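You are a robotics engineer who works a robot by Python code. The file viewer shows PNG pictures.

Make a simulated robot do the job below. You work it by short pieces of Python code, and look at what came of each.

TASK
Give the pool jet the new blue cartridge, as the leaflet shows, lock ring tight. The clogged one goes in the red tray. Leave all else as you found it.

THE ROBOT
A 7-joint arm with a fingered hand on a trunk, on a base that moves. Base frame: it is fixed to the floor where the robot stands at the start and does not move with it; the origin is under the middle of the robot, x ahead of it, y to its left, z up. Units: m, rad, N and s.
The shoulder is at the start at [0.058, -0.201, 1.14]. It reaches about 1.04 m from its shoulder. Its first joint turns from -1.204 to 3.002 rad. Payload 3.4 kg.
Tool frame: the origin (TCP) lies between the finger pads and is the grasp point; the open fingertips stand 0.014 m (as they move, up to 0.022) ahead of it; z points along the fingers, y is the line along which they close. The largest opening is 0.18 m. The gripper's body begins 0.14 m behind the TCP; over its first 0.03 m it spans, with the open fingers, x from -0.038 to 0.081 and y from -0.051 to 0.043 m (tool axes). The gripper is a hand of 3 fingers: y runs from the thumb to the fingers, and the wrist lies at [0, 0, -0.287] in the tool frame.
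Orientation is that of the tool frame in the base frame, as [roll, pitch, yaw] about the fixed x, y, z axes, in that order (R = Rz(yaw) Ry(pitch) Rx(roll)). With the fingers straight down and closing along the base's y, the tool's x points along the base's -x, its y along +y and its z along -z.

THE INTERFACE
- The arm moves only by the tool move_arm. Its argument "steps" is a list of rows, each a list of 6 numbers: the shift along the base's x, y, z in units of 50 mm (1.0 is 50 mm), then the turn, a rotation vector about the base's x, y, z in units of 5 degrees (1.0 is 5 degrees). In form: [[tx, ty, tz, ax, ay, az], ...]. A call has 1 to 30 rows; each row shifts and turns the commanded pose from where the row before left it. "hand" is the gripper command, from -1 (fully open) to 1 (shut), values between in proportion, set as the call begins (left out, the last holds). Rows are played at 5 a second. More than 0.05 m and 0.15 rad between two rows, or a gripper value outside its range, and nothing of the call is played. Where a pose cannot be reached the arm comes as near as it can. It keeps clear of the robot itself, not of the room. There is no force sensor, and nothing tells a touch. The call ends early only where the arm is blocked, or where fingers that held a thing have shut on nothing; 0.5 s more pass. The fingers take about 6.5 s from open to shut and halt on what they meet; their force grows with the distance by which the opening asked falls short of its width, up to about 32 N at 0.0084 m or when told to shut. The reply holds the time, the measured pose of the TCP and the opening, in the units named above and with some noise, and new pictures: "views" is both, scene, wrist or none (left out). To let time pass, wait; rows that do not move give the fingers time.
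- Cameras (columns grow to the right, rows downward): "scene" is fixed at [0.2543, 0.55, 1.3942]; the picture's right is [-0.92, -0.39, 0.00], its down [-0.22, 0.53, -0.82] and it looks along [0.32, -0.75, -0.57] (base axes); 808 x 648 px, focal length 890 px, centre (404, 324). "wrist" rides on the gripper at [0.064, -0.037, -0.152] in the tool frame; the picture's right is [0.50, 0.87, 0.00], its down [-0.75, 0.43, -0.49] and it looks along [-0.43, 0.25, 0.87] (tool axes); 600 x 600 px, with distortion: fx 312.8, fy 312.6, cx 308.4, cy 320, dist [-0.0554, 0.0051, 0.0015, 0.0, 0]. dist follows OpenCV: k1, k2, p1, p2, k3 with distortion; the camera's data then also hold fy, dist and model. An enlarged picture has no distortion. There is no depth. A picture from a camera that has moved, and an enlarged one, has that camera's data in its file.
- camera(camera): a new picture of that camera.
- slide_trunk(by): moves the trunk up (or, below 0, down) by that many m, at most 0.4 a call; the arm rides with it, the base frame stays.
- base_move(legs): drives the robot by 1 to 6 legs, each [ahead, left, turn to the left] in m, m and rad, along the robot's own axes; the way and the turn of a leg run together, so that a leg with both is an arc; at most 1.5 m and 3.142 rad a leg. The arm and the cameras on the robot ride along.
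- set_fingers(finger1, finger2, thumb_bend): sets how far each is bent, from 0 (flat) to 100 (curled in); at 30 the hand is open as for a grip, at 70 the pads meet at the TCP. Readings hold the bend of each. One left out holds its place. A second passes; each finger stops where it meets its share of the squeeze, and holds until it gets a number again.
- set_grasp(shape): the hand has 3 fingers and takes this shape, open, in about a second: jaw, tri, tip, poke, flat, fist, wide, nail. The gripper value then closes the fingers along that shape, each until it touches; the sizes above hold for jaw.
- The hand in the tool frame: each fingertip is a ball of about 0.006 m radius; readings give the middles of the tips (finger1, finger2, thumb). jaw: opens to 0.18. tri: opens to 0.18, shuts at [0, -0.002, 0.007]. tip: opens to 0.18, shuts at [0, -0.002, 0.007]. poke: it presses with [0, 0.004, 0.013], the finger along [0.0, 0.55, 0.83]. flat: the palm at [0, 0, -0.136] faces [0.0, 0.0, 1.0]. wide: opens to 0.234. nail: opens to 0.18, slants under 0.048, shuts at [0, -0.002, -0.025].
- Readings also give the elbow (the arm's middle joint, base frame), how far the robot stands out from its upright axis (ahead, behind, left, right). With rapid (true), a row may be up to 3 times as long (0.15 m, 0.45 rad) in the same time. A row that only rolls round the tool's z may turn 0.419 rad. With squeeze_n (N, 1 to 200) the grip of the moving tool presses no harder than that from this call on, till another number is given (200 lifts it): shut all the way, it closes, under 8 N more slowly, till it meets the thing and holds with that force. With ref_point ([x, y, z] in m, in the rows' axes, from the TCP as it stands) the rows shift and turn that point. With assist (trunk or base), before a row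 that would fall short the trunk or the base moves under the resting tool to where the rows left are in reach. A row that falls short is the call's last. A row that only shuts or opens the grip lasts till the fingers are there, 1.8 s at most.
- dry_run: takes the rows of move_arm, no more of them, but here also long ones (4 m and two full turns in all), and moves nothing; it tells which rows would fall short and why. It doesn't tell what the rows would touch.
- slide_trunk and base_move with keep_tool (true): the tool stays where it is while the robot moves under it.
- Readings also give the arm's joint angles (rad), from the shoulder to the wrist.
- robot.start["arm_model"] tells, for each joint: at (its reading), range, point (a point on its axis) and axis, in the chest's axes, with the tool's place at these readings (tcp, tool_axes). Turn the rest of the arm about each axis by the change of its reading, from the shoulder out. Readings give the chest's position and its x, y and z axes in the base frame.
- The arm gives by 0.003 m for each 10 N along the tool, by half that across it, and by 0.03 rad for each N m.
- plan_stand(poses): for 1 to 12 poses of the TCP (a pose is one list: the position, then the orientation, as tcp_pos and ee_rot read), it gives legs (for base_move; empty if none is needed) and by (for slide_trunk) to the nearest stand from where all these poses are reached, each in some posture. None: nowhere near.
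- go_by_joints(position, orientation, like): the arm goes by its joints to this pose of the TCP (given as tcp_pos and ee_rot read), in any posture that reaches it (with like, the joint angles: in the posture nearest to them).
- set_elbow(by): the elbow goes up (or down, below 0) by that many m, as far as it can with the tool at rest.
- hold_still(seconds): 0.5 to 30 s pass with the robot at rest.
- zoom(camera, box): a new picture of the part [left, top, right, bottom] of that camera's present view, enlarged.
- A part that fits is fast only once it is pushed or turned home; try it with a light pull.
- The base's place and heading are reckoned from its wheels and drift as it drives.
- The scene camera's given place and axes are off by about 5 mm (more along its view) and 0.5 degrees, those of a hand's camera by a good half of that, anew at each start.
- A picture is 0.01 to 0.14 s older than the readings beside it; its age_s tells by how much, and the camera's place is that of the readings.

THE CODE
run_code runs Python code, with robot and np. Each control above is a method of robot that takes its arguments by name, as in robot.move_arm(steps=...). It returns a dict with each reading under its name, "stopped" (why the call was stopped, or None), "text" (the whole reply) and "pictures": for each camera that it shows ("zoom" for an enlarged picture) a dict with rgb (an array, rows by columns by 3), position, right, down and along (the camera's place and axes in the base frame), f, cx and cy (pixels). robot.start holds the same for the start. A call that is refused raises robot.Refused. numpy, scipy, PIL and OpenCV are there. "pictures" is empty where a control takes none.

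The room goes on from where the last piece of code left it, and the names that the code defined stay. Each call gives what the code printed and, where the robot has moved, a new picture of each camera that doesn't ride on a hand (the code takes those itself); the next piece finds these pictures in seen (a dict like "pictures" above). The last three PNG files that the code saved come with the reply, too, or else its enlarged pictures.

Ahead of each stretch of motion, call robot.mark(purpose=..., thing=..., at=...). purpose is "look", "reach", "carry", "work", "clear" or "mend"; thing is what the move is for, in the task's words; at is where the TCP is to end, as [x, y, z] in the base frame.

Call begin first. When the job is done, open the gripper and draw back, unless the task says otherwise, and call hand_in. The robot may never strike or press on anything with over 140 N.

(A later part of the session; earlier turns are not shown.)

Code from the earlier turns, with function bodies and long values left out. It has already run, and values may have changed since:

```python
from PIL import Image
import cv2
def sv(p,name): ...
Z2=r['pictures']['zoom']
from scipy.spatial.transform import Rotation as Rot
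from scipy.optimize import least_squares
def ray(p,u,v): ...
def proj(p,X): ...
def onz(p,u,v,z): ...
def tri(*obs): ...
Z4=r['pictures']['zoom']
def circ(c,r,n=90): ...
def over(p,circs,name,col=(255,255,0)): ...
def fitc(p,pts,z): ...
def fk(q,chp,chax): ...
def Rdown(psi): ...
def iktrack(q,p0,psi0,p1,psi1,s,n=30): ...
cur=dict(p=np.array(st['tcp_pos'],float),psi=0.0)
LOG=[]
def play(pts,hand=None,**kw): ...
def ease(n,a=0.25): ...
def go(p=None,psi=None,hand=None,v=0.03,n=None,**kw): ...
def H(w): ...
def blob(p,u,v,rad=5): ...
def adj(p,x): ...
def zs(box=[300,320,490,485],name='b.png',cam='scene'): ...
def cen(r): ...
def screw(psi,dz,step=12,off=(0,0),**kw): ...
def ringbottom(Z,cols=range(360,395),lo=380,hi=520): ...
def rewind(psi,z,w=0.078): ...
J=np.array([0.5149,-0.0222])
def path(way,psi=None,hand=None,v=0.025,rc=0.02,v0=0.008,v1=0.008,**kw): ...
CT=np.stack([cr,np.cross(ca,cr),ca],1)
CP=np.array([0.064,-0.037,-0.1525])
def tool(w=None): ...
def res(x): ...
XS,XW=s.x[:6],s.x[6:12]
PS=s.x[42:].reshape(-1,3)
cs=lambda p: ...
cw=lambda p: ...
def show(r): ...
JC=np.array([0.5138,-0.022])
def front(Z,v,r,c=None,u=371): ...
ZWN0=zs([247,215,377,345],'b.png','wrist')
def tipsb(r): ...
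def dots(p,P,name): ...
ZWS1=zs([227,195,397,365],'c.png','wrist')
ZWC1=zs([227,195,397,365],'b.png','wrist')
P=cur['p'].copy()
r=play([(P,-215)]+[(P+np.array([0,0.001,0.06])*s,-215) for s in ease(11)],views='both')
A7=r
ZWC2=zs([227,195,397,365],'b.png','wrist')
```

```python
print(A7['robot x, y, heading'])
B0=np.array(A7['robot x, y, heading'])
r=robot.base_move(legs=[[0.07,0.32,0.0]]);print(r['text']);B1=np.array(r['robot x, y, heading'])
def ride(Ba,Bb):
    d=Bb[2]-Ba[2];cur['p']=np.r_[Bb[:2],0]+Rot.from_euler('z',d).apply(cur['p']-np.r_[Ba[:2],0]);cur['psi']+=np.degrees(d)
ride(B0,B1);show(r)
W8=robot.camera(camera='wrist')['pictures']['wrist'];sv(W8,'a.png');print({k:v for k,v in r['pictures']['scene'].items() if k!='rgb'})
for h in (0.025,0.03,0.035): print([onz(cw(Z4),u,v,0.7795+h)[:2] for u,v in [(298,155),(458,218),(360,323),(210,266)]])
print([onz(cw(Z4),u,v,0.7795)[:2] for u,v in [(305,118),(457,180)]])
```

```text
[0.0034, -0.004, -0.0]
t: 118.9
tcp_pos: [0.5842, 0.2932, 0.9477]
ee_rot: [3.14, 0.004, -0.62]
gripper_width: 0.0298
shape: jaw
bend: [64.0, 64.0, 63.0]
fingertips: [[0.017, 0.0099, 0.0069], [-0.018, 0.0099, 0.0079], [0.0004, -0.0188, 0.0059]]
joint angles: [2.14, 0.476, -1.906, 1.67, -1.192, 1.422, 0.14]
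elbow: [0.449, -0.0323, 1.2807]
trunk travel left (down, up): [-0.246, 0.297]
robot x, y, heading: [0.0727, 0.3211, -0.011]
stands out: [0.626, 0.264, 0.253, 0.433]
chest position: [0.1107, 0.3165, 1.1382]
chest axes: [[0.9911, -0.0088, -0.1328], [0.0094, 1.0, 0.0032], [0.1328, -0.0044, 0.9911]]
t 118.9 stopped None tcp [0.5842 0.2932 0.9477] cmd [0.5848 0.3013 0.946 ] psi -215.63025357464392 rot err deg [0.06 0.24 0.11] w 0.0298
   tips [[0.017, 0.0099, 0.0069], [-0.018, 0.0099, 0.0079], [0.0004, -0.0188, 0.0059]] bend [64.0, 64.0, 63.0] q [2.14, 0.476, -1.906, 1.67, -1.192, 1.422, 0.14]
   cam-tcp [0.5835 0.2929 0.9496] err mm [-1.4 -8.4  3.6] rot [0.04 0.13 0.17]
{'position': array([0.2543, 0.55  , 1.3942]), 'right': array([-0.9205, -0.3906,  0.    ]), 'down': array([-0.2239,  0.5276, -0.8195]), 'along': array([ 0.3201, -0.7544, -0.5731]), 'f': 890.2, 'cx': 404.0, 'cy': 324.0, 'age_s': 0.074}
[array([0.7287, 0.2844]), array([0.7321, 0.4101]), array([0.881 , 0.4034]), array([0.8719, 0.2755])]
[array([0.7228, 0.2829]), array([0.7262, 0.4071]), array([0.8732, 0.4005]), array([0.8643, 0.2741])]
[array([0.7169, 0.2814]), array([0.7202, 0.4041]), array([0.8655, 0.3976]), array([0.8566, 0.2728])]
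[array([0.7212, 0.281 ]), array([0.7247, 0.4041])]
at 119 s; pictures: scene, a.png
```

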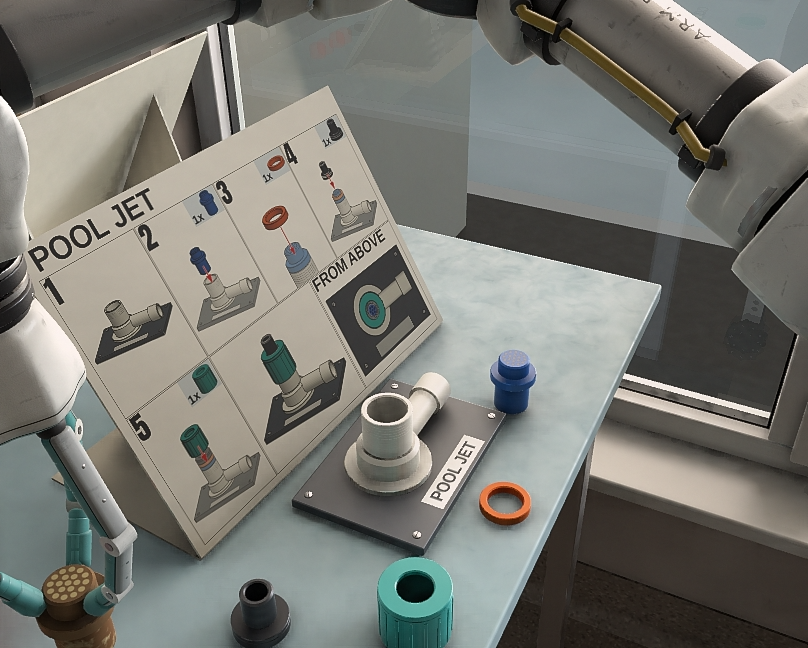

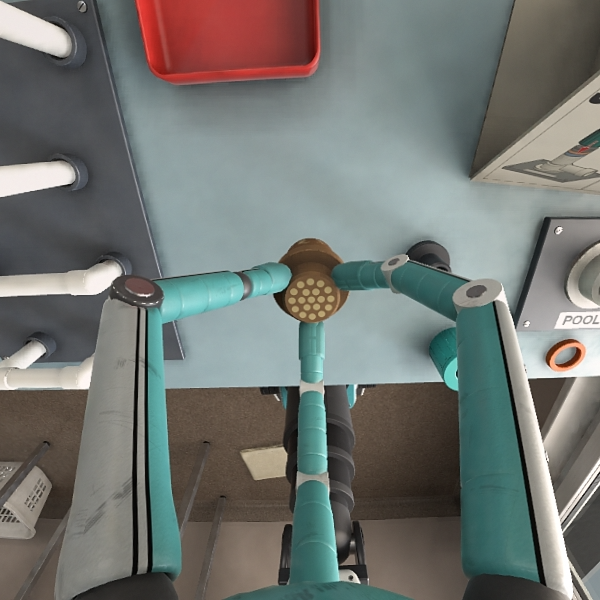

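```python
ZB=zs(name='b.png')
print([onz(cw(W8),u,v,0.7795)[:2] for u,v in [(165,85),(315,76)]],[onz(cw(W8),u,v,0.7915)[:2] for u,v in [(558,230),(526,323)]],PS[[2,1],:2])
cur['p']=np.array([0.5848,0.2955,0.946])
r=path([[0.785,0.342,0.925],[0.785,0.342,0.86]],rc=0.05,views='wrist');W9=r['pictures']['wrist'];sv(W9,'a.png');ZW=zs([167,115,457,405],'c.png','wrist')
```

```text
[array([0.7187, 0.4061]), array([0.7111, 0.2769])] [array([0.5627, 0.0394]), array([0.4526, 0.0469])] [[0.5655 0.0432]
 [0.4548 0.0495]]
t 122.9 stopped None tcp [0.7842 0.341  0.8615] cmd [0.785 0.342 0.86 ] psi -215.63025357464392 rot err deg [-0.03  0.31  0.22] w 0.0298
   tips [[0.017, 0.0099, 0.0069], [-0.0179, 0.0117, 0.0077], [0.0004, -0.0188, 0.0059]] bend [64.0, 64.0, 63.0] q [1.847, 0.079, -1.927, 0.73, -1.218, 1.457, -0.356]
   cam-tcp [0.7835 0.3408 0.8629] err mm [-1.5 -1.2  2.9] rot [-0.17  0.33  0.13]
at 123 s; pictures: scene, b.png, a.png, c.png
```

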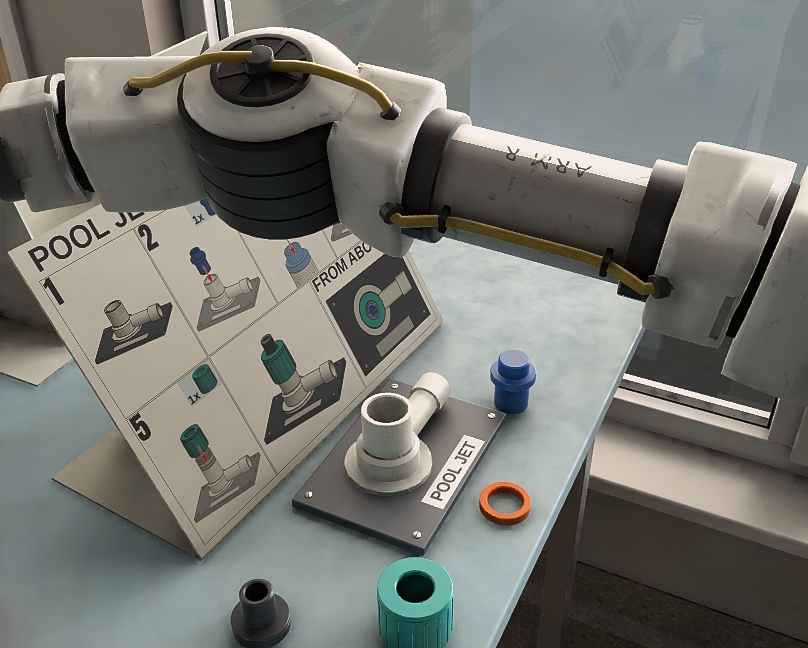

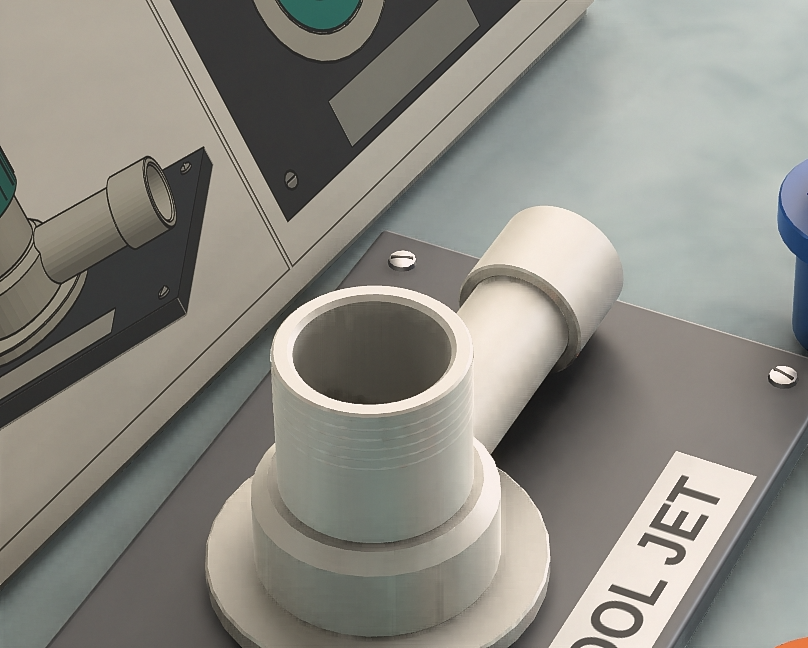

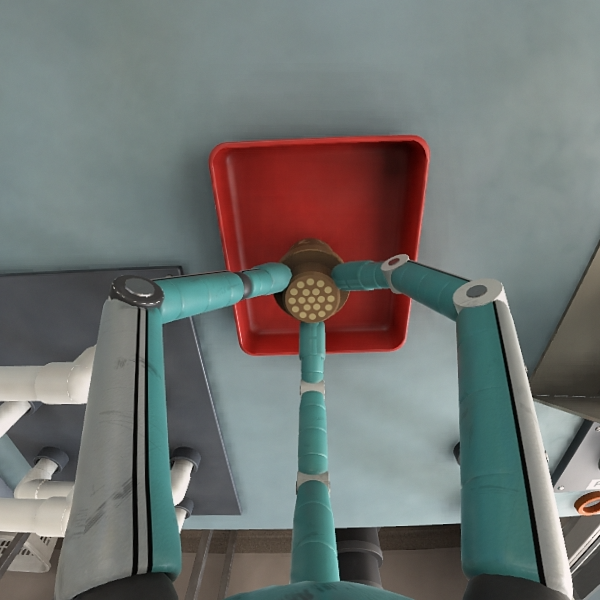

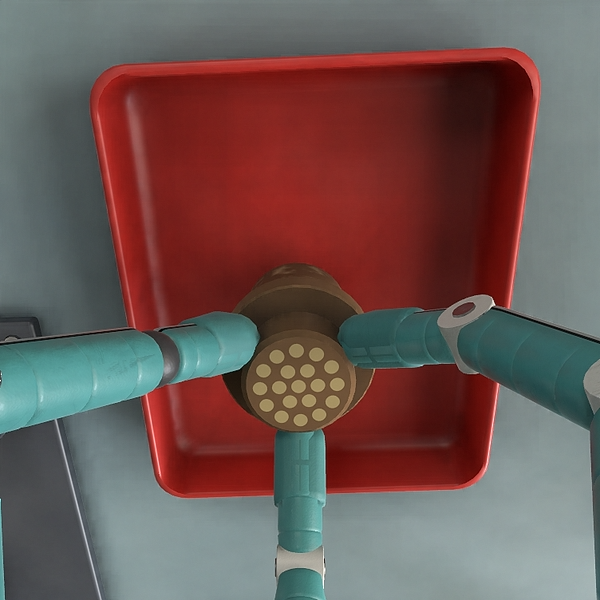

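```python
ZWa=zs([227,195,397,365],'b.png','wrist')
r=go([0.785,0.342,0.8405],v=0.005);ZWb=zs([227,195,397,365],'c.png','wrist')
```

```text
t 124.2 stopped None tcp [0.7849 0.3418 0.8452] cmd [0.785  0.342  0.8405] psi -215.63025357464392 rot err deg [-0.03  0.31  0.22] w 0.0301
   tips [[0.0165, 0.0095, 0.0056], [-0.0173, 0.0109, 0.0068], [0.0004, -0.0188, 0.0059]] bend [64.0, 64.0, 63.0] q [1.826, 0.08, -1.93, 0.738, -1.229, 1.435, -0.349]
   cam-tcp [0.7828 0.3419 0.8467] err mm [-2.2 -0.1  6.2] rot [0.06 0.23 0.11]
at 124 s; pictures: scene, b.png, c.png
```

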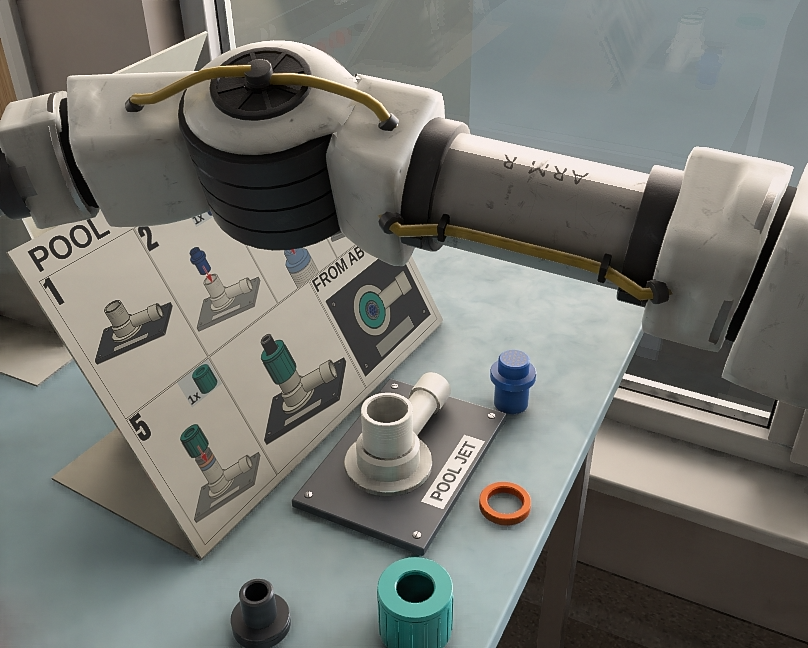

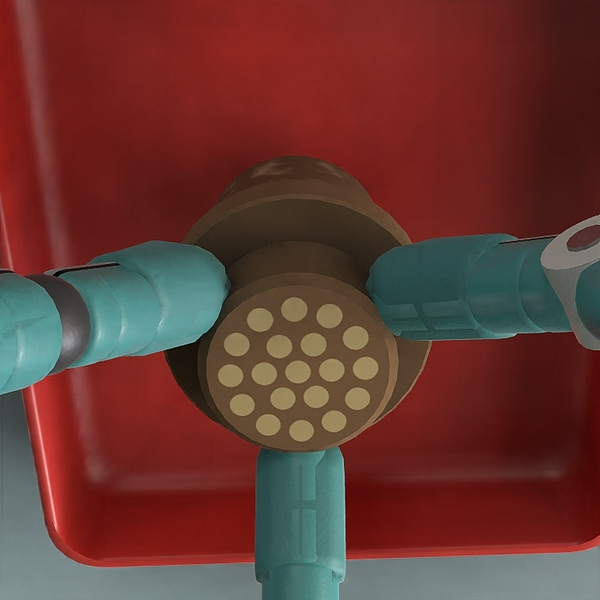

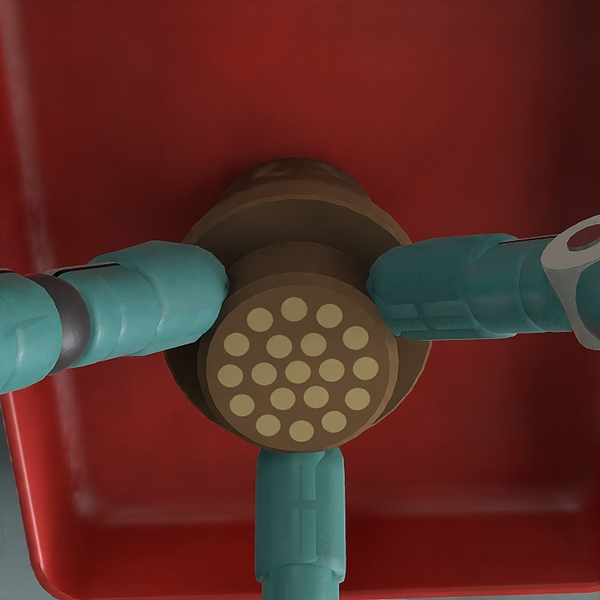

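```python
robot.mark(purpose='clear',thing='clogged cartridge',at=[0.70,0.30,0.93])
r=go(n=1,hand=H(0.052))
r=path([[0.785,0.342,0.92],[0.62,0.27,0.93],[0.507,0.125,0.92]],rc=0.05,v=0.035,v1=0.015,views='wrist');sv(r['pictures']['wrist'],'a.png')
robot.mark(purpose='reach',thing='new blue cartridge',at=[0.435,-0.166,0.841])
Ba=np.array(r['robot x, y, heading'])
r=robot.base_move(legs=[[-0.066,-0.29,0.0]]);Bb=np.array(r['robot x, y, heading']);print(Bb,r['stopped']);ride(Ba,Bb);show(r)
W10=robot.camera(camera='wrist')['pictures']['wrist'];sv(W10,'b.png');ZW10=zs([227,175,397,345],'c.png','wrist')
```

```text
t 125.3 stopped None tcp [0.783  0.3408 0.8443] cmd [0.785  0.342  0.8405] psi -215.63025357464392 rot err deg [-0.03  0.31  0.22] w 0.0514
   tips [[0.028, 0.0159, 0.0067], [-0.0256, 0.0168, 0.0071], [-0.0003, -0.032, 0.0072]] bend [59.0, 59.0, 59.0] q [1.824, 0.08, -1.93, 0.738, -1.229, 1.433, -0.349]
   cam-tcp [0.7828 0.3417 0.8447] err mm [-2.2 -0.3  4.2] rot [-0.05  0.21  0.21]
t 129.2 stopped None tcp [0.5075 0.1246 0.9215] cmd [0.507 0.125 0.92 ] psi -215.63025357464392 rot err deg [0.05 0.11 0.22] w 0.0516
   tips [[0.028, 0.0159, 0.0067], [-0.0278, 0.0156, 0.0079], [-0.0003, -0.032, 0.0072]] bend [59.0, 59.0, 59.0] q [2.204, 0.974, -1.979, 2.044, -1.319, 1.466, 0.037]
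   cam-tcp [0.5054 0.1257 0.9225] err mm [-1.6  0.7  2.5] rot [0.04 0.12 0.17]
[ 0.0034  0.0405 -0.012 ] None
t 131.8 stopped None tcp [ 0.4405 -0.1587  0.9228] cmd [ 0.4375 -0.1561  0.92  ] psi -215.687549354157 rot err deg [0.06 0.24 0.16] w 0.0516
   tips [[0.028, 0.0159, 0.0067], [-0.0278, 0.0156, 0.0079], [-0.0003, -0.032, 0.0072]] bend [59.0, 59.0, 59.0] q [2.204, 0.972, -1.979, 2.042, -1.318, 1.468, 0.038]
   cam-tcp [ 0.4395 -0.1606  0.9217] err mm [ 2.  -4.4  1.7] rot [-0.04  0.22  0.26]
at 132 s; pictures: scene, a.png, b.png, c.png
```

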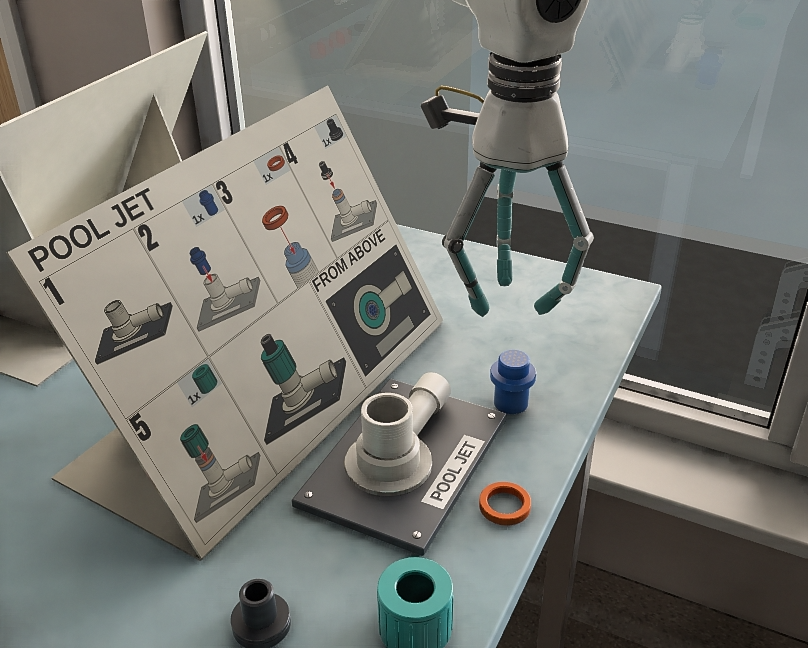

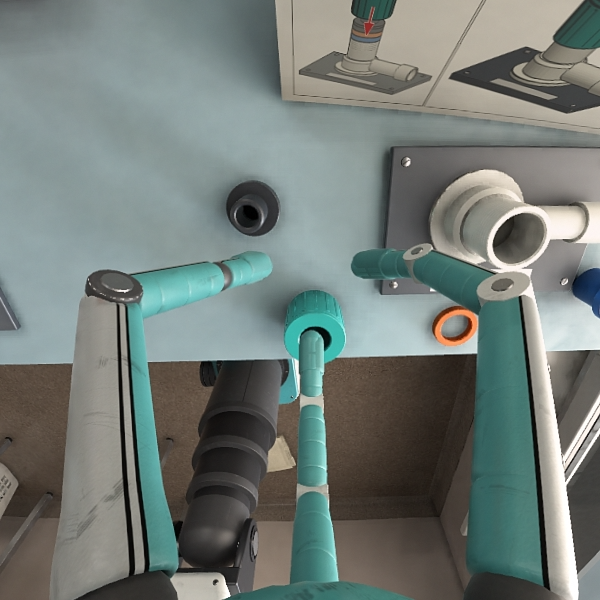

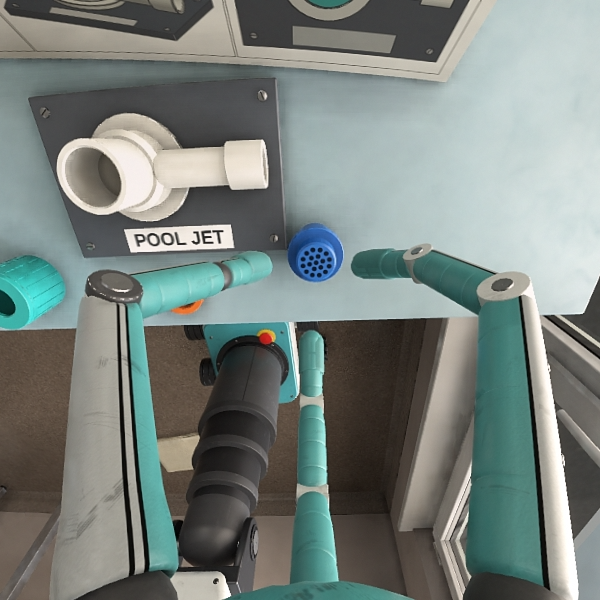

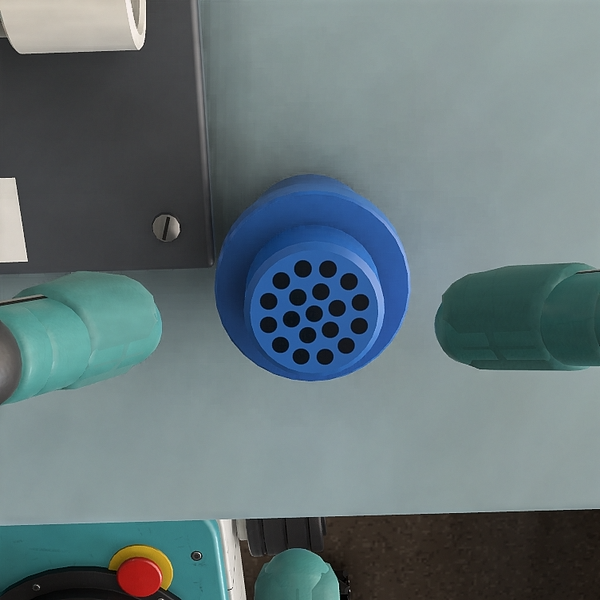

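```python
def tcam(p):
    q=dict(p);q['position']=CP;q['right'],q['down'],q['along']=CT.T;return adj(q,XW)
def tpt(p,u,v,z): return onz(tcam(p),u,v,z)
print('ref old cart gripped',tpt(ZWC1,296,369,0.001),tpt(ZWC2,297,371,0.001),'seal',tpt(ZWS1,297,347,0.0045),'nozzle',tpt(ZWN0,309,425,-0.008))
print('blue',tpt(ZW10,314,313,0.922-0.8395),onz(cw(ZW10),314,313,0.8395),onz(cs(Z2),385,169,0.8395))
print([onz(cw(W10),u,v,0.7915)[:2]-PS[i,:2] for i,(u,v) in enumerate([(274.5,238.3),(90.5,245.7),(44.7,112.8),(262.7,95.5)])],onz(cw(ZW10),166,228,0.7915)-PS[0])
print('tool->base',Rdown(cur['psi']).apply(tpt(ZW10,314,313,0.922-0.8395)))
```

```text
ref old cart gripped [-0.001  -0.0002  0.001 ] [-0.0012  0.0001  0.001 ] seal [ 0.001  -0.0011  0.0045] nozzle [-0.0005  0.0013 -0.008 ]
blue [-0.0046  0.0076  0.0825] [ 0.4311 -0.1642  0.8395] [ 0.4354 -0.1663  0.8395]
[array([-0.003 , -0.0016]), array([-0.0018, -0.003 ]), array([-0.0033, -0.0028]), array([-0.0036, -0.0015])] [-0.0029 -0.0008  0.    ]
tool->base [-0.0082 -0.0035 -0.0825]
at 132 s; pictures: none, as the robot has not moved
```

```python
cur['p']=np.array([0.4403,-0.1595,0.922]);PSI=cur['psi']
r=path([[0.4323,-0.1633,0.875],[0.4323,-0.1633,0.8405]],v1=0.004);cen(r)
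ZW=zs([227,195,397,365],'c.png','wrist');Z=zs([445,310,585,422],'b.png')
```

```text
t 133.9 stopped None tcp [ 0.4337 -0.1631  0.8393] cmd [ 0.4323 -0.1633  0.8405] psi -215.687549354157 rot err deg [-0.03  0.31  0.28] w 0.0516
   tips [[0.028, 0.0159, 0.0067], [-0.0278, 0.0156, 0.0079], [-0.0003, -0.032, 0.0072]] bend [59.0, 59.0, 59.0] q [2.077, 0.983, -2.049, 2.084, -1.468, 1.339, 0.077]
   cam-tcp [ 0.4328 -0.1629  0.8407] err mm [0.5 0.4 0.2] rot [-0.04  0.17  0.33]
   tip circle [0.0002 0.     0.032 ] base [ 0.4338 -0.1632  0.832 ]
at 134 s; pictures: scene, c.png, b.png
```

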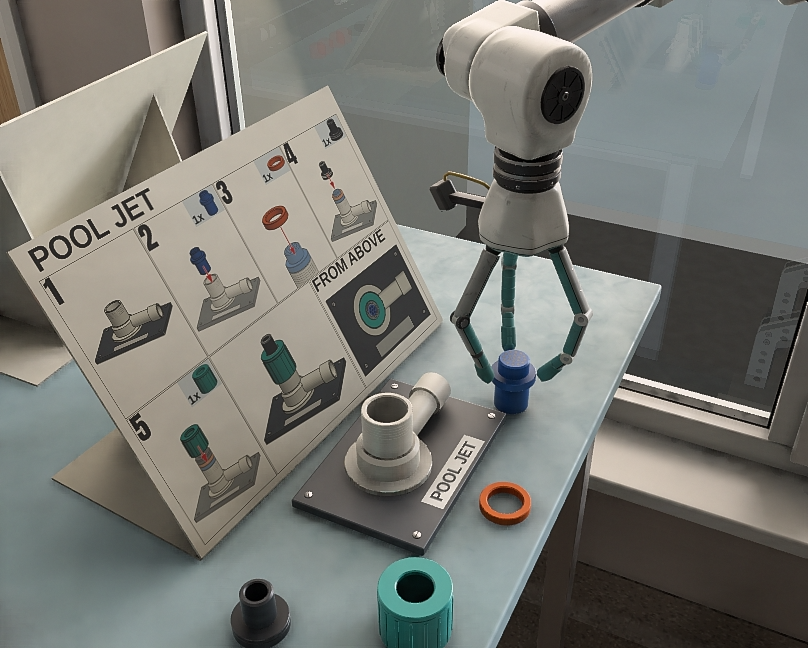

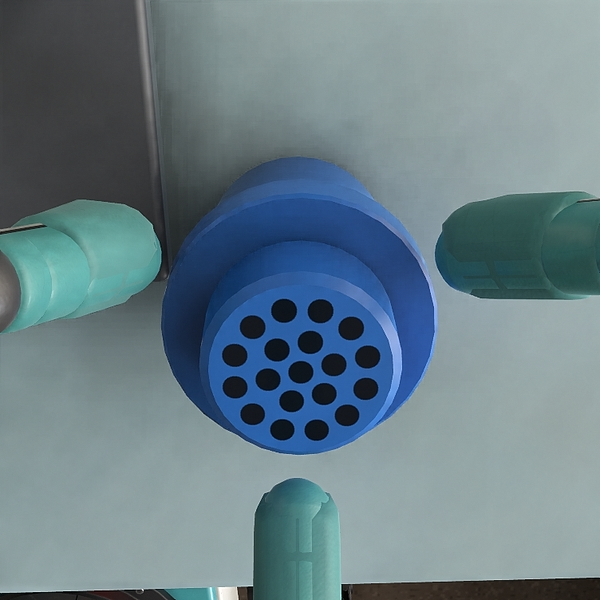

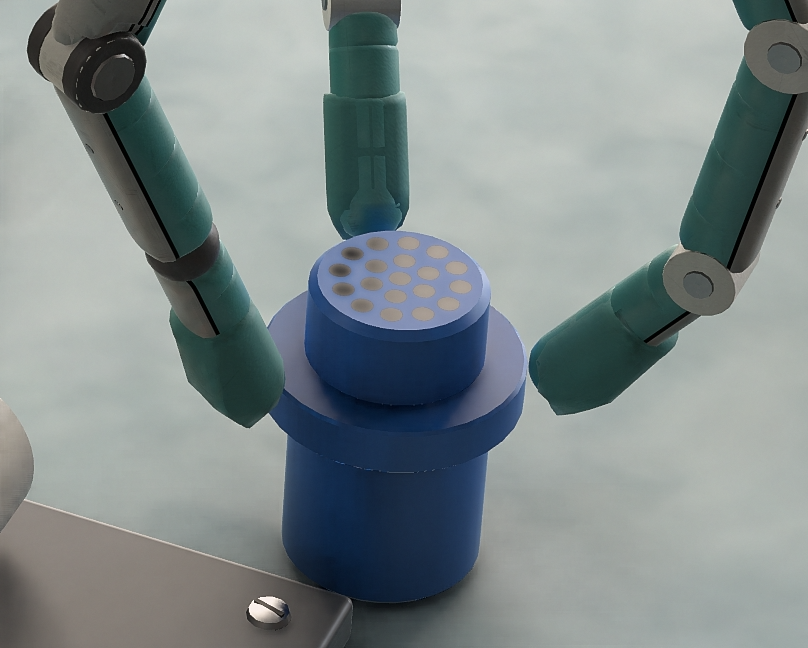

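```python
ZWB0=ZW
r=go(n=1,hand=1,squeeze_n=12);cen(r);ZWB1=zs([227,195,397,365],'a.png','wrist')
assert 0.024<r['gripper_width']<0.034
robot.mark(purpose='carry',thing='new blue cartridge',at=[0.512,-0.024,0.887])
r=path([[0.4323,-0.1633,0.93],[0.512,-0.0238,0.955],[0.512,-0.0238,0.934]],rc=0.04,v0=0.005,v1=0.004);cen(r)
Z=zs(name='b.png');ZW=zs([227,195,397,365],'c.png','wrist');W11=robot.camera(camera='wrist')['pictures']['wrist']
```

```text
t 135.5 stopped None tcp [ 0.4335 -0.163   0.8391] cmd [ 0.4323 -0.1633  0.8405] psi -215.687549354157 rot err deg [-0.03  0.31  0.16] w 0.0289
   tips [[0.0189, 0.0116, 0.0068], [-0.0173, 0.0105, 0.0072], [-0.0004, -0.0163, 0.0058]] bend [63.0, 64.0, 64.0] q [2.077, 0.984, -2.049, 2.084, -1.47, 1.337, 0.079]
   cam-tcp [ 0.4326 -0.1628  0.8405] err mm [0.3 0.5 0. ] rot [-0.03  0.16  0.32]
   tip circle [0.001  0.0033 0.0197] base [ 0.4324 -0.1663  0.8325]
t 139.7 stopped None tcp [ 0.5111 -0.024   0.9344] cmd [ 0.512  -0.0238  0.934 ] psi -215.687549354157 rot err deg [0.05 0.11 0.28] w 0.0285
   tips [[0.0189, 0.0116, 0.0068], [-0.0169, 0.0111, 0.0072], [-0.0004, -0.0163, 0.0058]] bend [63.0, 64.0, 65.0] q [2.128, 0.562, -1.911, 1.74, -1.236, 1.417, 0.129]
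   cam-tcp [ 0.509  -0.0243  0.9342] err mm [-3.  -0.5  0.2] rot [0.05 0.11 0.19]
   tip circle [0.0011 0.0033 0.0196] base [ 0.5101 -0.0273  0.9278]
at 140 s; pictures: scene, a.png, b.png, c.png
```

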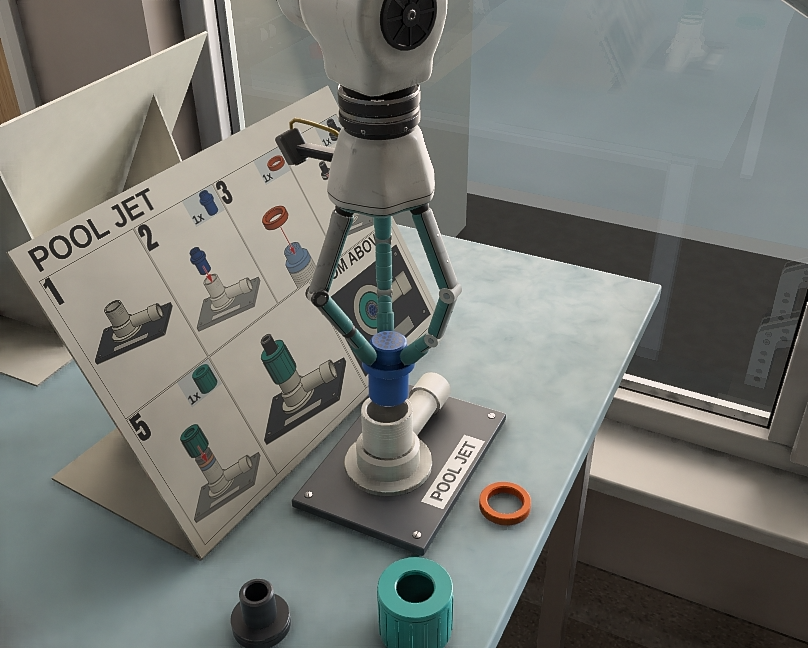

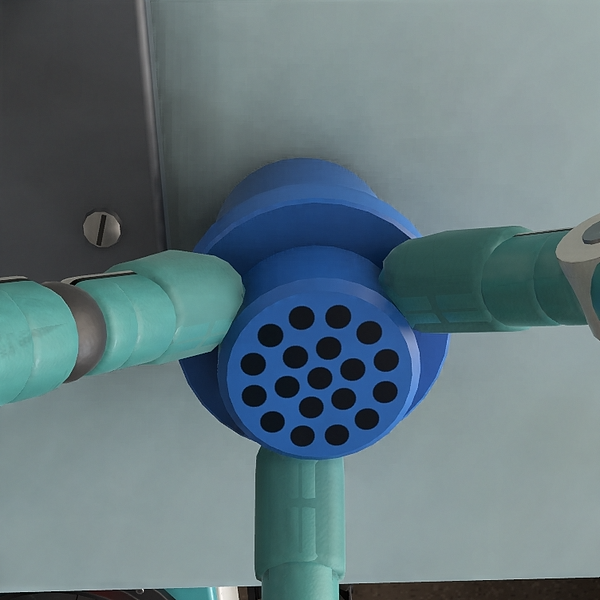

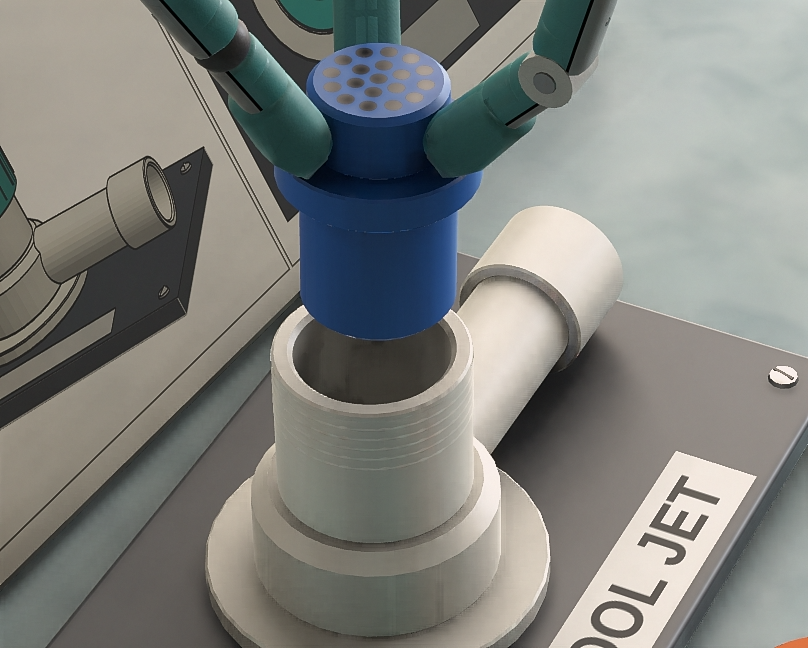

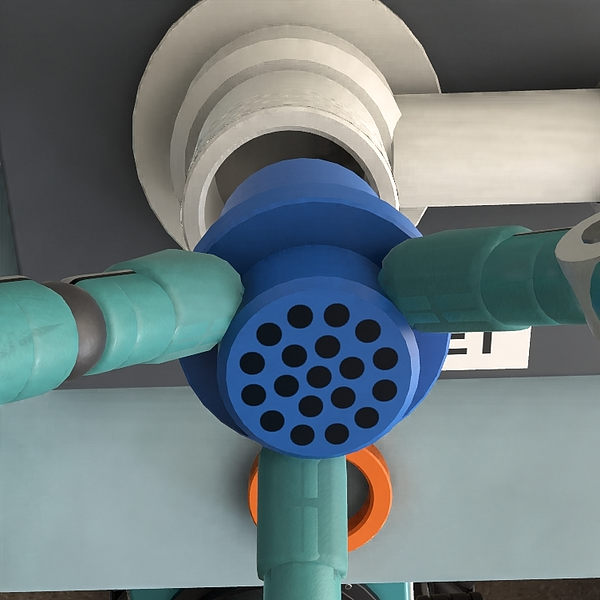

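```python
from scipy.ndimage import map_coordinates,gaussian_filter
def efit(p,c,rad,rng,fixr=False,sr=5,sel=None,dbg=None):
    im=gaussian_filter(p['rgb'].astype(float),(0.8,0.8,0));c=np.array(c,float);t=np.radians(np.arange(0,360,3.));U=np.stack([np.cos(t),np.sin(t),0*t],1)
    for it,s_ in enumerate((sr,3,2)):
        q=proj(p,c+rad*U);qc=proj(p,c)[0];ang=np.degrees(np.arctan2(-(q-qc)[:,1],(q-qc)[:,0]))%360
        tg=np.roll(q,-1,0)-np.roll(q,1,0);nn=np.stack([tg[:,1],-tg[:,0]],1);nn/=np.linalg.norm(nn,axis=1)[:,None]
        m=np.zeros(len(t),bool)
        for a,b in rng: m|=((ang-a)%360<=(b-a))
        d=np.arange(-s_,s_+.01,.25);E=[]
        for a,n_ in zip(q[m],nn[m]):
            xy=a+d[:,None]*n_;val=np.stack([map_coordinates(im[...,k],[xy[:,1],xy[:,0]],order=1) for k in range(3)],1)
            g=np.linalg.norm(val[4:]-val[:-4],axis=1);E.append(xy[2+g.argmax()])
        P=np.array([onz(p,u,v,c[2])[:2] for u,v in E])
        s=least_squares(lambda a:np.linalg.norm(P-a[:2],axis=1)-(rad if fixr else a[2]),[c[0],c[1],rad],loss='soft_l1',f_scale=0.0001)
        c[:2]=s.x[:2];rad=rad if fixr else s.x[2]
    if dbg is not None:
        for a in E: cv2.circle(dbg,(int(round(a[0])),int(round(a[1]))),1,(255,255,0),-1)
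    return c,round(float(rad),5),round(float(np.std(s.fun))*1000,2)
T=tcam(ZW);dbg=ZW['rgb'].copy()
top=tpt(ZW,319,377,0.0);print('top',top)
c=fitc(T,[(226,202),(250,174),(301,158),(350,171),(373,193)],0.059)[0];bot=efit(T,[*c[:2],0.059],c[2],[(35,145)],dbg=dbg);print('bot',bot,efit(T,bot[0],0.018,[(35,145)],fixr=True))
c=fitc(T,[(219,203),(216,182),(240,146),(290,131),(340,144),(362,172)],0.0745)[0];bore=efit(T,[*c[:2],0.0745],c[2],[(25,175)],dbg=dbg);print('bore',bore,efit(T,bore[0],0.0188,[(25,175)],fixr=True))
T0=tcam(ZWB0);print('before grip: top',tpt(ZWB0,301,372,0.0008),efit(T0,bot[0]+[0,0,0.0008],0.018,[(35,145)],fixr=True))
Image.fromarray(dbg).save('a.png')
dbg=Z['rgb'].copy()
print('scene bore',efit(cs(ZB),[*JC,0.8597],0.0188,[(20,160)]),efit(cs(ZB),[*JC,0.860],0.0238,[(20,160)]))
for z in (0.873,0.875,0.877):
    c=fitc(cs(Z),[(303,297),(325,326),(378,340),(430,328),(454,298)],z)[0];print('scene bot',efit(cs(Z),[*c[:2],z],c[2],[(195,345)],dbg=dbg),'top',onz(cs(Z),378.5,78,z+0.059))
Image.fromarray(dbg).save('b.png')
```

```text
top [0.     0.0034 0.    ]
bot (array([0.0002, 0.0015, 0.059 ]), 0.0181, 0.05) (array([0.0002, 0.0015, 0.059 ]), 0.018, 0.05)
bore (array([-0.0001, -0.0015,  0.0745]), 0.01851, 0.04) (array([-0.0004, -0.0012,  0.0745]), 0.0188, 0.09)
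before grip: top [-0.001   0.0007  0.0008] (array([-0.0004,  0.0003,  0.0598]), 0.018, 0.06)
scene bore (array([ 0.5139, -0.0226,  0.8597]), 0.01944, 0.08) (array([ 0.5135, -0.0217,  0.86  ]), 0.02328, 0.08)
scene bot (array([ 0.5139, -0.0274,  0.873 ]), 0.01767, 0.22) top [ 0.514  -0.0299  0.932 ]
scene bot (array([ 0.5129, -0.0252,  0.875 ]), 0.0176, 0.22) top [ 0.5129 -0.0273  0.934 ]
scene bot (array([ 0.5119, -0.0229,  0.877 ]), 0.01753, 0.22) top [ 0.5118 -0.0248  0.936 ]
at 140 s; pictures: a.png, b.png
```

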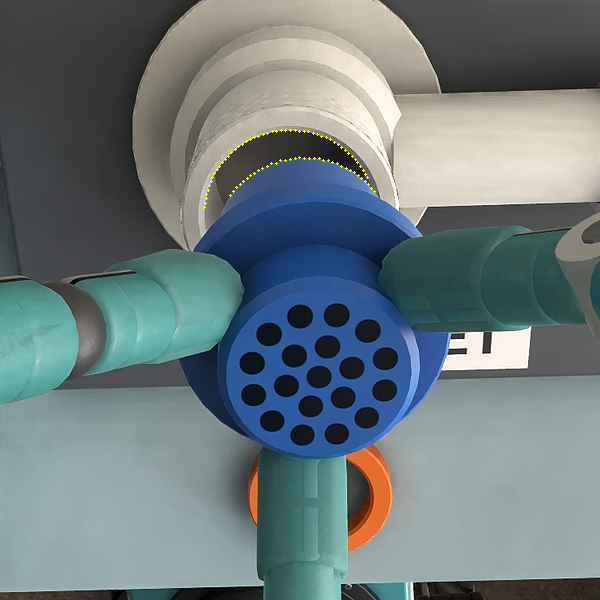

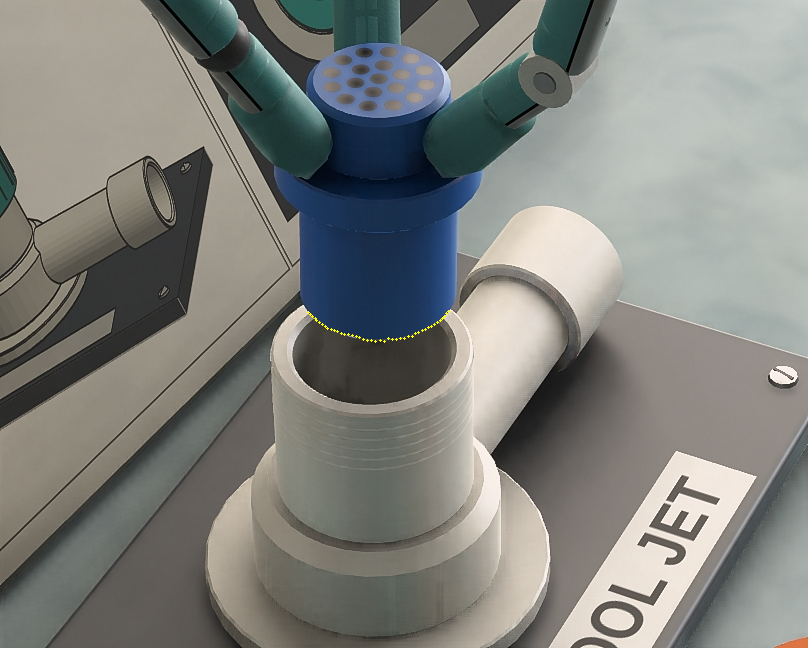

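```python
cur['tilt']=np.zeros(2)
def play(pts,hand=None,tilt=None,**kw):
    rows=[];p=cur['p'].copy();t0=cur['tilt'].copy();t1=t0 if tilt is None else np.array(tilt,float)
    RR=lambda S,t:Rot.from_rotvec(np.radians([*t,0]))*Rdown(S)
    Rp=RR(cur['psi'],t0);ps=cur['psi']
    for k,(P,S) in enumerate(pts):
        Rn=RR(S,t0+(t1-t0)*(k+1)/len(pts));rv=np.degrees((Rn*Rp.inv()).as_rotvec())/5
        rows.append([*((np.array(P)-p)/0.05),*rv]);p=np.array(P,float);ps=S;Rp=Rn
    if hand is not None: kw['hand']=hand
    r=robot.move_arm(steps=[[round(float(x),6) for x in w] for w in rows],**kw)
    cur['p']=p;cur['psi']=ps;cur['tilt']=t1;LOG.append(r);show(r)
    if r['stopped']: print(r['text']); raise RuntimeError('stopped')
    return r
r=go(cur['p']+[0.0011,0.0027+0.0017,-0.009],n=4,tilt=[-1.7,0]);cen(r)
Z=zs(name='b.png');ZW=zs([227,195,397,365],'c.png','wrist');T=tcam(ZW)
print('bot',efit(T,bot[0],0.018,[(35,145)],fixr=True),'bore',efit(T,[0,0.0015,0.0655],0.0187,[(35,145)],fixr=True,sr=6))
for z in (0.865,0.866,0.867): print(efit(cs(Z),[*JC,z],0.0176,[(195,345)],sr=8))
```

```text
t 140.9 stopped None tcp [ 0.5144 -0.0208  0.9256] cmd [ 0.5131 -0.0194  0.925 ] psi -215.687549354157 rot err deg [-1.33 -0.03  0.33] w 0.0287
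   tips [[0.0179, 0.011, 0.0074], [-0.0169, 0.0111, 0.0072], [-0.0004, -0.0163, 0.0058]] bend [63.0, 64.0, 65.0] q [2.119, 0.532, -1.92, 1.726, -1.248, 1.422, 0.141]
   cam-tcp [ 0.512  -0.0205  0.9252] err mm [-1.1 -1.1  0.2] rot [-1.41  0.13  0.25]
   tip circle [0.0005 0.0029 0.0192] base [ 0.5131 -0.0236  0.9189]
bot (array([0.0001, 0.0015, 0.059 ]), 0.018, 0.05) bore (array([-0.0004,  0.001 ,  0.0655]), 0.0187, 0.04)
(array([ 0.5154, -0.0251,  0.865 ]), 0.01784, 0.14)
(array([ 0.5149, -0.0239,  0.866 ]), 0.01775, 0.15)
(array([ 0.5144, -0.0228,  0.867 ]), 0.01774, 0.15)
at 141 s; pictures: scene, b.png, c.png
```

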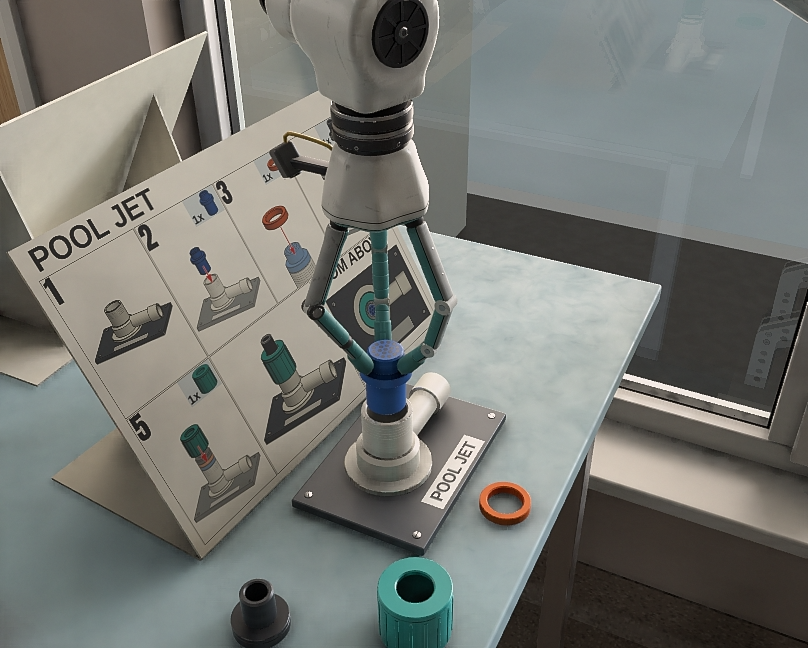

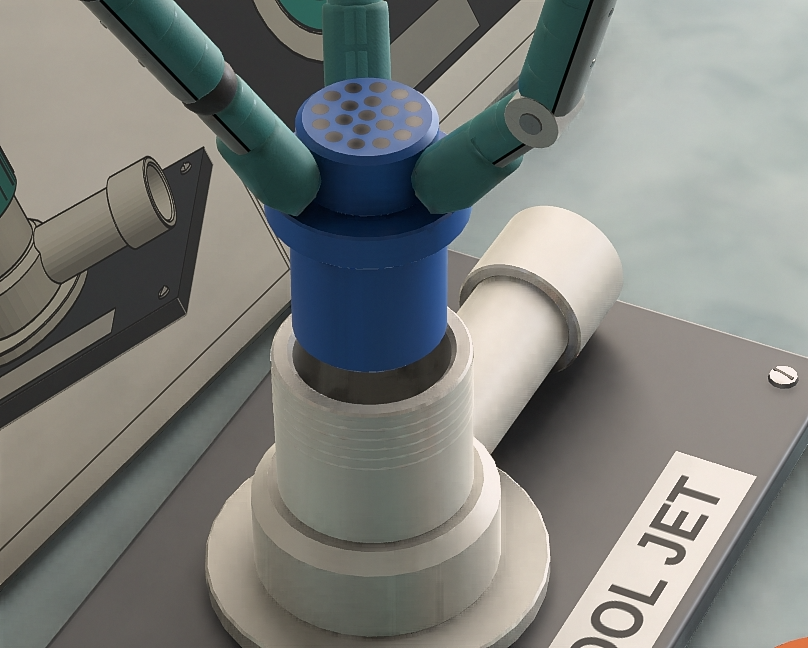

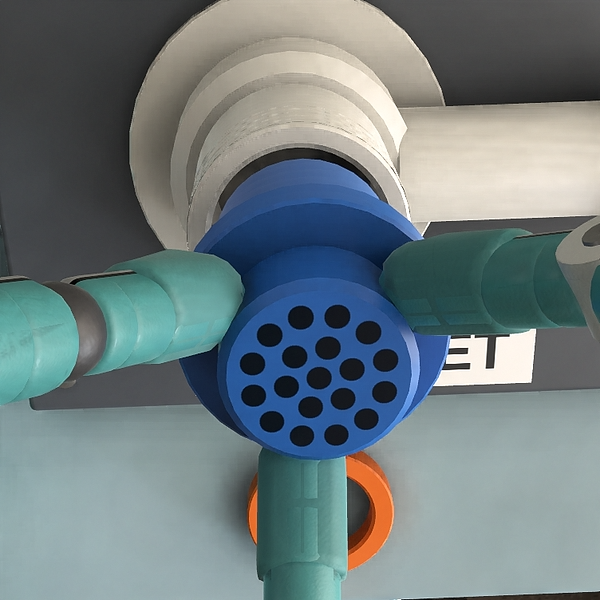

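```python
P=cur['p']+[-0.0006,0.0003,0]
r=play([(P+[0,0,-d],PSI) for d in (0.002,0.005,0.008,0.011,0.014)])
lag=(r['tcp_pos'][2]+tool()[0][2])/2-cur['p'][2];print('lag',lag);Z=zs(name='a.png')
if lag<0.0025:
    r=go([P[0],P[1],0.8845],v=0.005);cen(r)
    Z=zs(name='b.png');ZW=zs([227,195,397,365],'c.png','wrist')
```

```text
t 142.5 stopped None tcp [ 0.5132 -0.0188  0.9112] cmd [ 0.5125 -0.0191  0.911 ] psi -215.687549354157 rot err deg [-1.53  0.18  0.27] w 0.0275
   tips [[0.018, 0.0119, 0.0062], [-0.0169, 0.0111, 0.0072], [0.0002, -0.0167, 0.007]] bend [64.0, 64.0, 65.0] q [2.117, 0.525, -1.946, 1.735, -1.255, 1.393, 0.148]
   cam-tcp [ 0.5114 -0.0184  0.9117] err mm [-1.1  0.7  0.7] rot [-1.52  0.2   0.29]
lag 0.000459679295452875
t 144.4 stopped None tcp [ 0.5134 -0.0186  0.885 ] cmd [ 0.5125 -0.0191  0.8845] psi -215.687549354157 rot err deg [-1.39  0.08  0.33] w 0.0271
   tips [[0.018, 0.0119, 0.0062], [-0.0169, 0.0111, 0.0072], [0.0002, -0.0167, 0.007]] bend [63.0, 64.0, 65.0] q [2.077, 0.524, -1.962, 1.742, -1.293, 1.356, 0.161]
   cam-tcp [ 0.5133 -0.0193  0.8857] err mm [ 0.8 -0.2  1.2] rot [-1.4   0.13  0.21]
   tip circle [0.0007 0.0028 0.0195] base [ 0.5124 -0.0215  0.8783]
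at 144 s; pictures: scene, a.png, b.png, c.png
```

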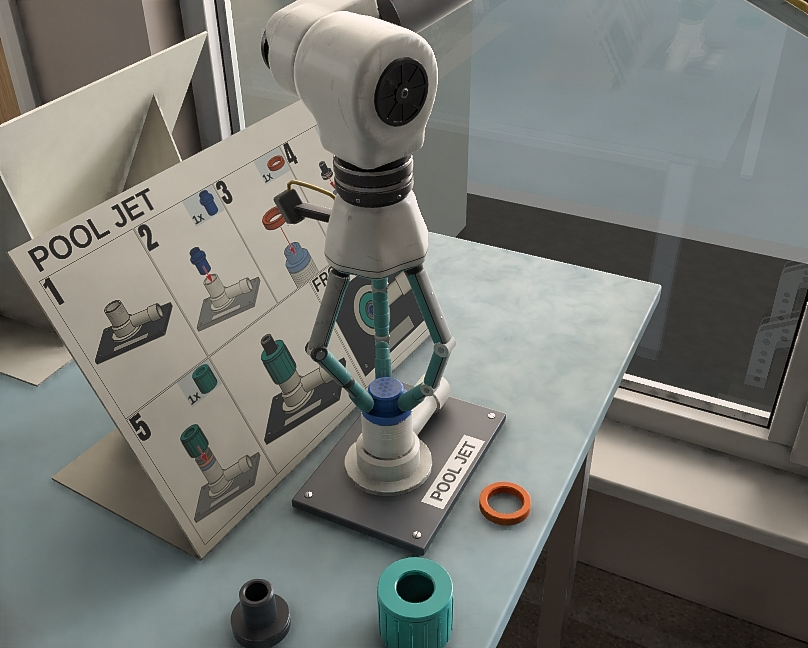

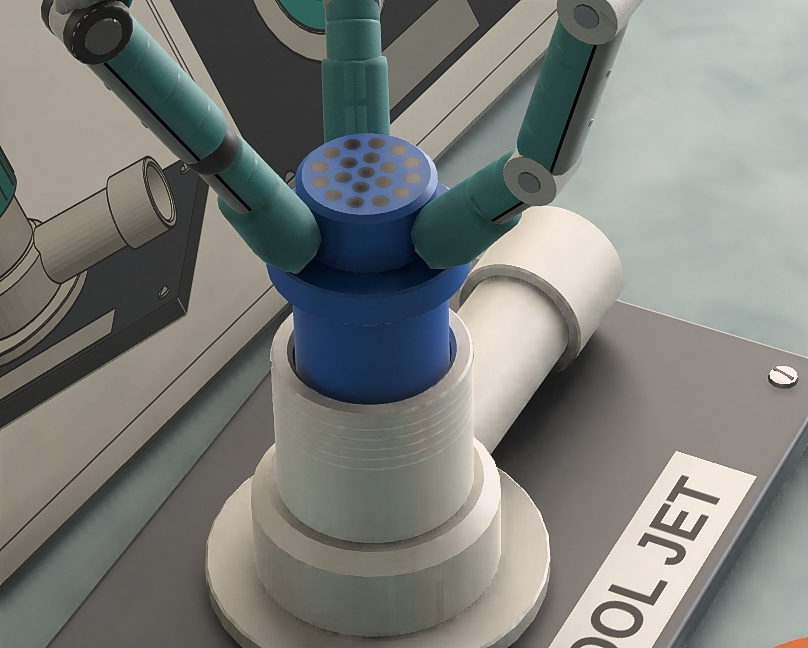

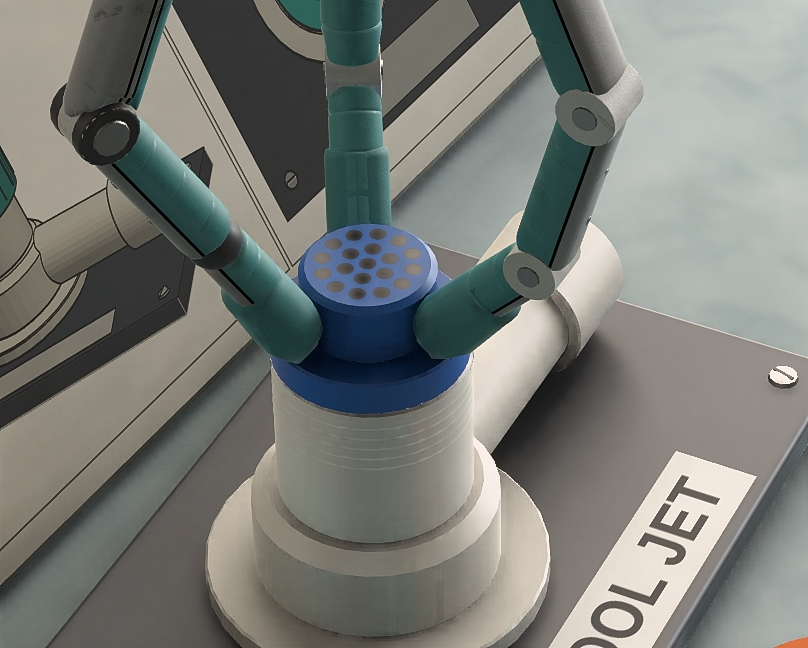

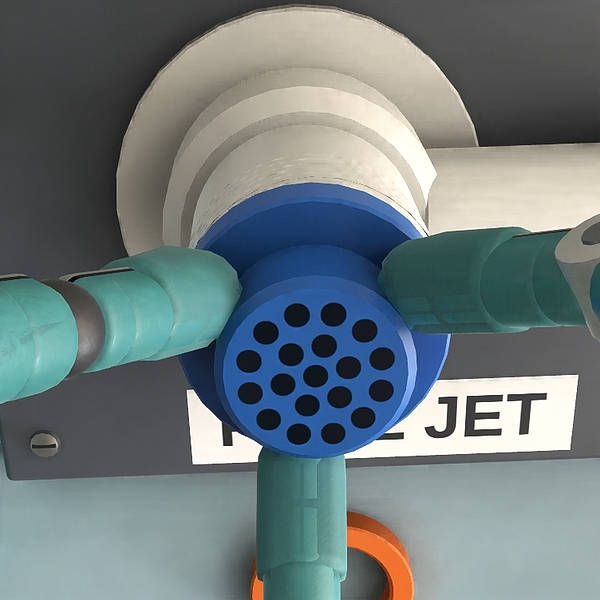

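```python
robot.mark(purpose='clear',thing='new blue cartridge',at=[0.512,-0.02,0.92])
r=go(n=1,hand=H(0.060));ZBL=zs(name='a.png')
robot.mark(purpose='reach',thing='orange seal',at=[0.395,-0.022,0.795])
r=path([[0.5115,-0.020,0.93],[0.3945,-0.0212,0.915],[0.3945,-0.0212,0.807]],rc=0.04,v1=0.004,tilt=[0,0]);cen(r)
ZBL=zs(name='a.png');ZP=zs([440,440,580,552],'b.png');ZW=zs([227,195,397,365],'c.png','wrist')
```

```text
t 145.7 stopped None tcp [ 0.5134 -0.0186  0.8852] cmd [ 0.5125 -0.0191  0.8845] psi -215.687549354157 rot err deg [-1.38  0.    0.21] w 0.06
   tips [[0.0321, 0.0176, 0.0058], [-0.0312, 0.0173, 0.0066], [0.0001, -0.037, 0.0069]] bend [57.0, 57.0, 57.0] q [2.077, 0.524, -1.962, 1.742, -1.293, 1.356, 0.161]
   cam-tcp [ 0.5133 -0.0194  0.8859] err mm [ 0.8 -0.3  1.4] rot [-1.39  0.12  0.22]
t 149.4 stopped None tcp [ 0.3955 -0.02    0.8079] cmd [ 0.3945 -0.0212  0.807 ] psi -215.687549354157 rot err deg [0.23 0.26 0.34] w 0.06
   tips [[0.0321, 0.0176, 0.0058], [-0.0312, 0.0173, 0.0066], [0.0001, -0.037, 0.0069]] bend [57.0, 57.0, 57.0] q [2.014, 0.569, -2.033, 2.103, -1.482, 1.192, 0.494]
   cam-tcp [ 0.3939 -0.0203  0.8085] err mm [-0.6  0.9  1.5] rot [0.26 0.11 0.31]
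   tip circle [ 0.0005 -0.0006  0.0364] base [ 0.3962 -0.0198  0.8015]
at 149 s; pictures: scene, a.png, b.png, c.png
```

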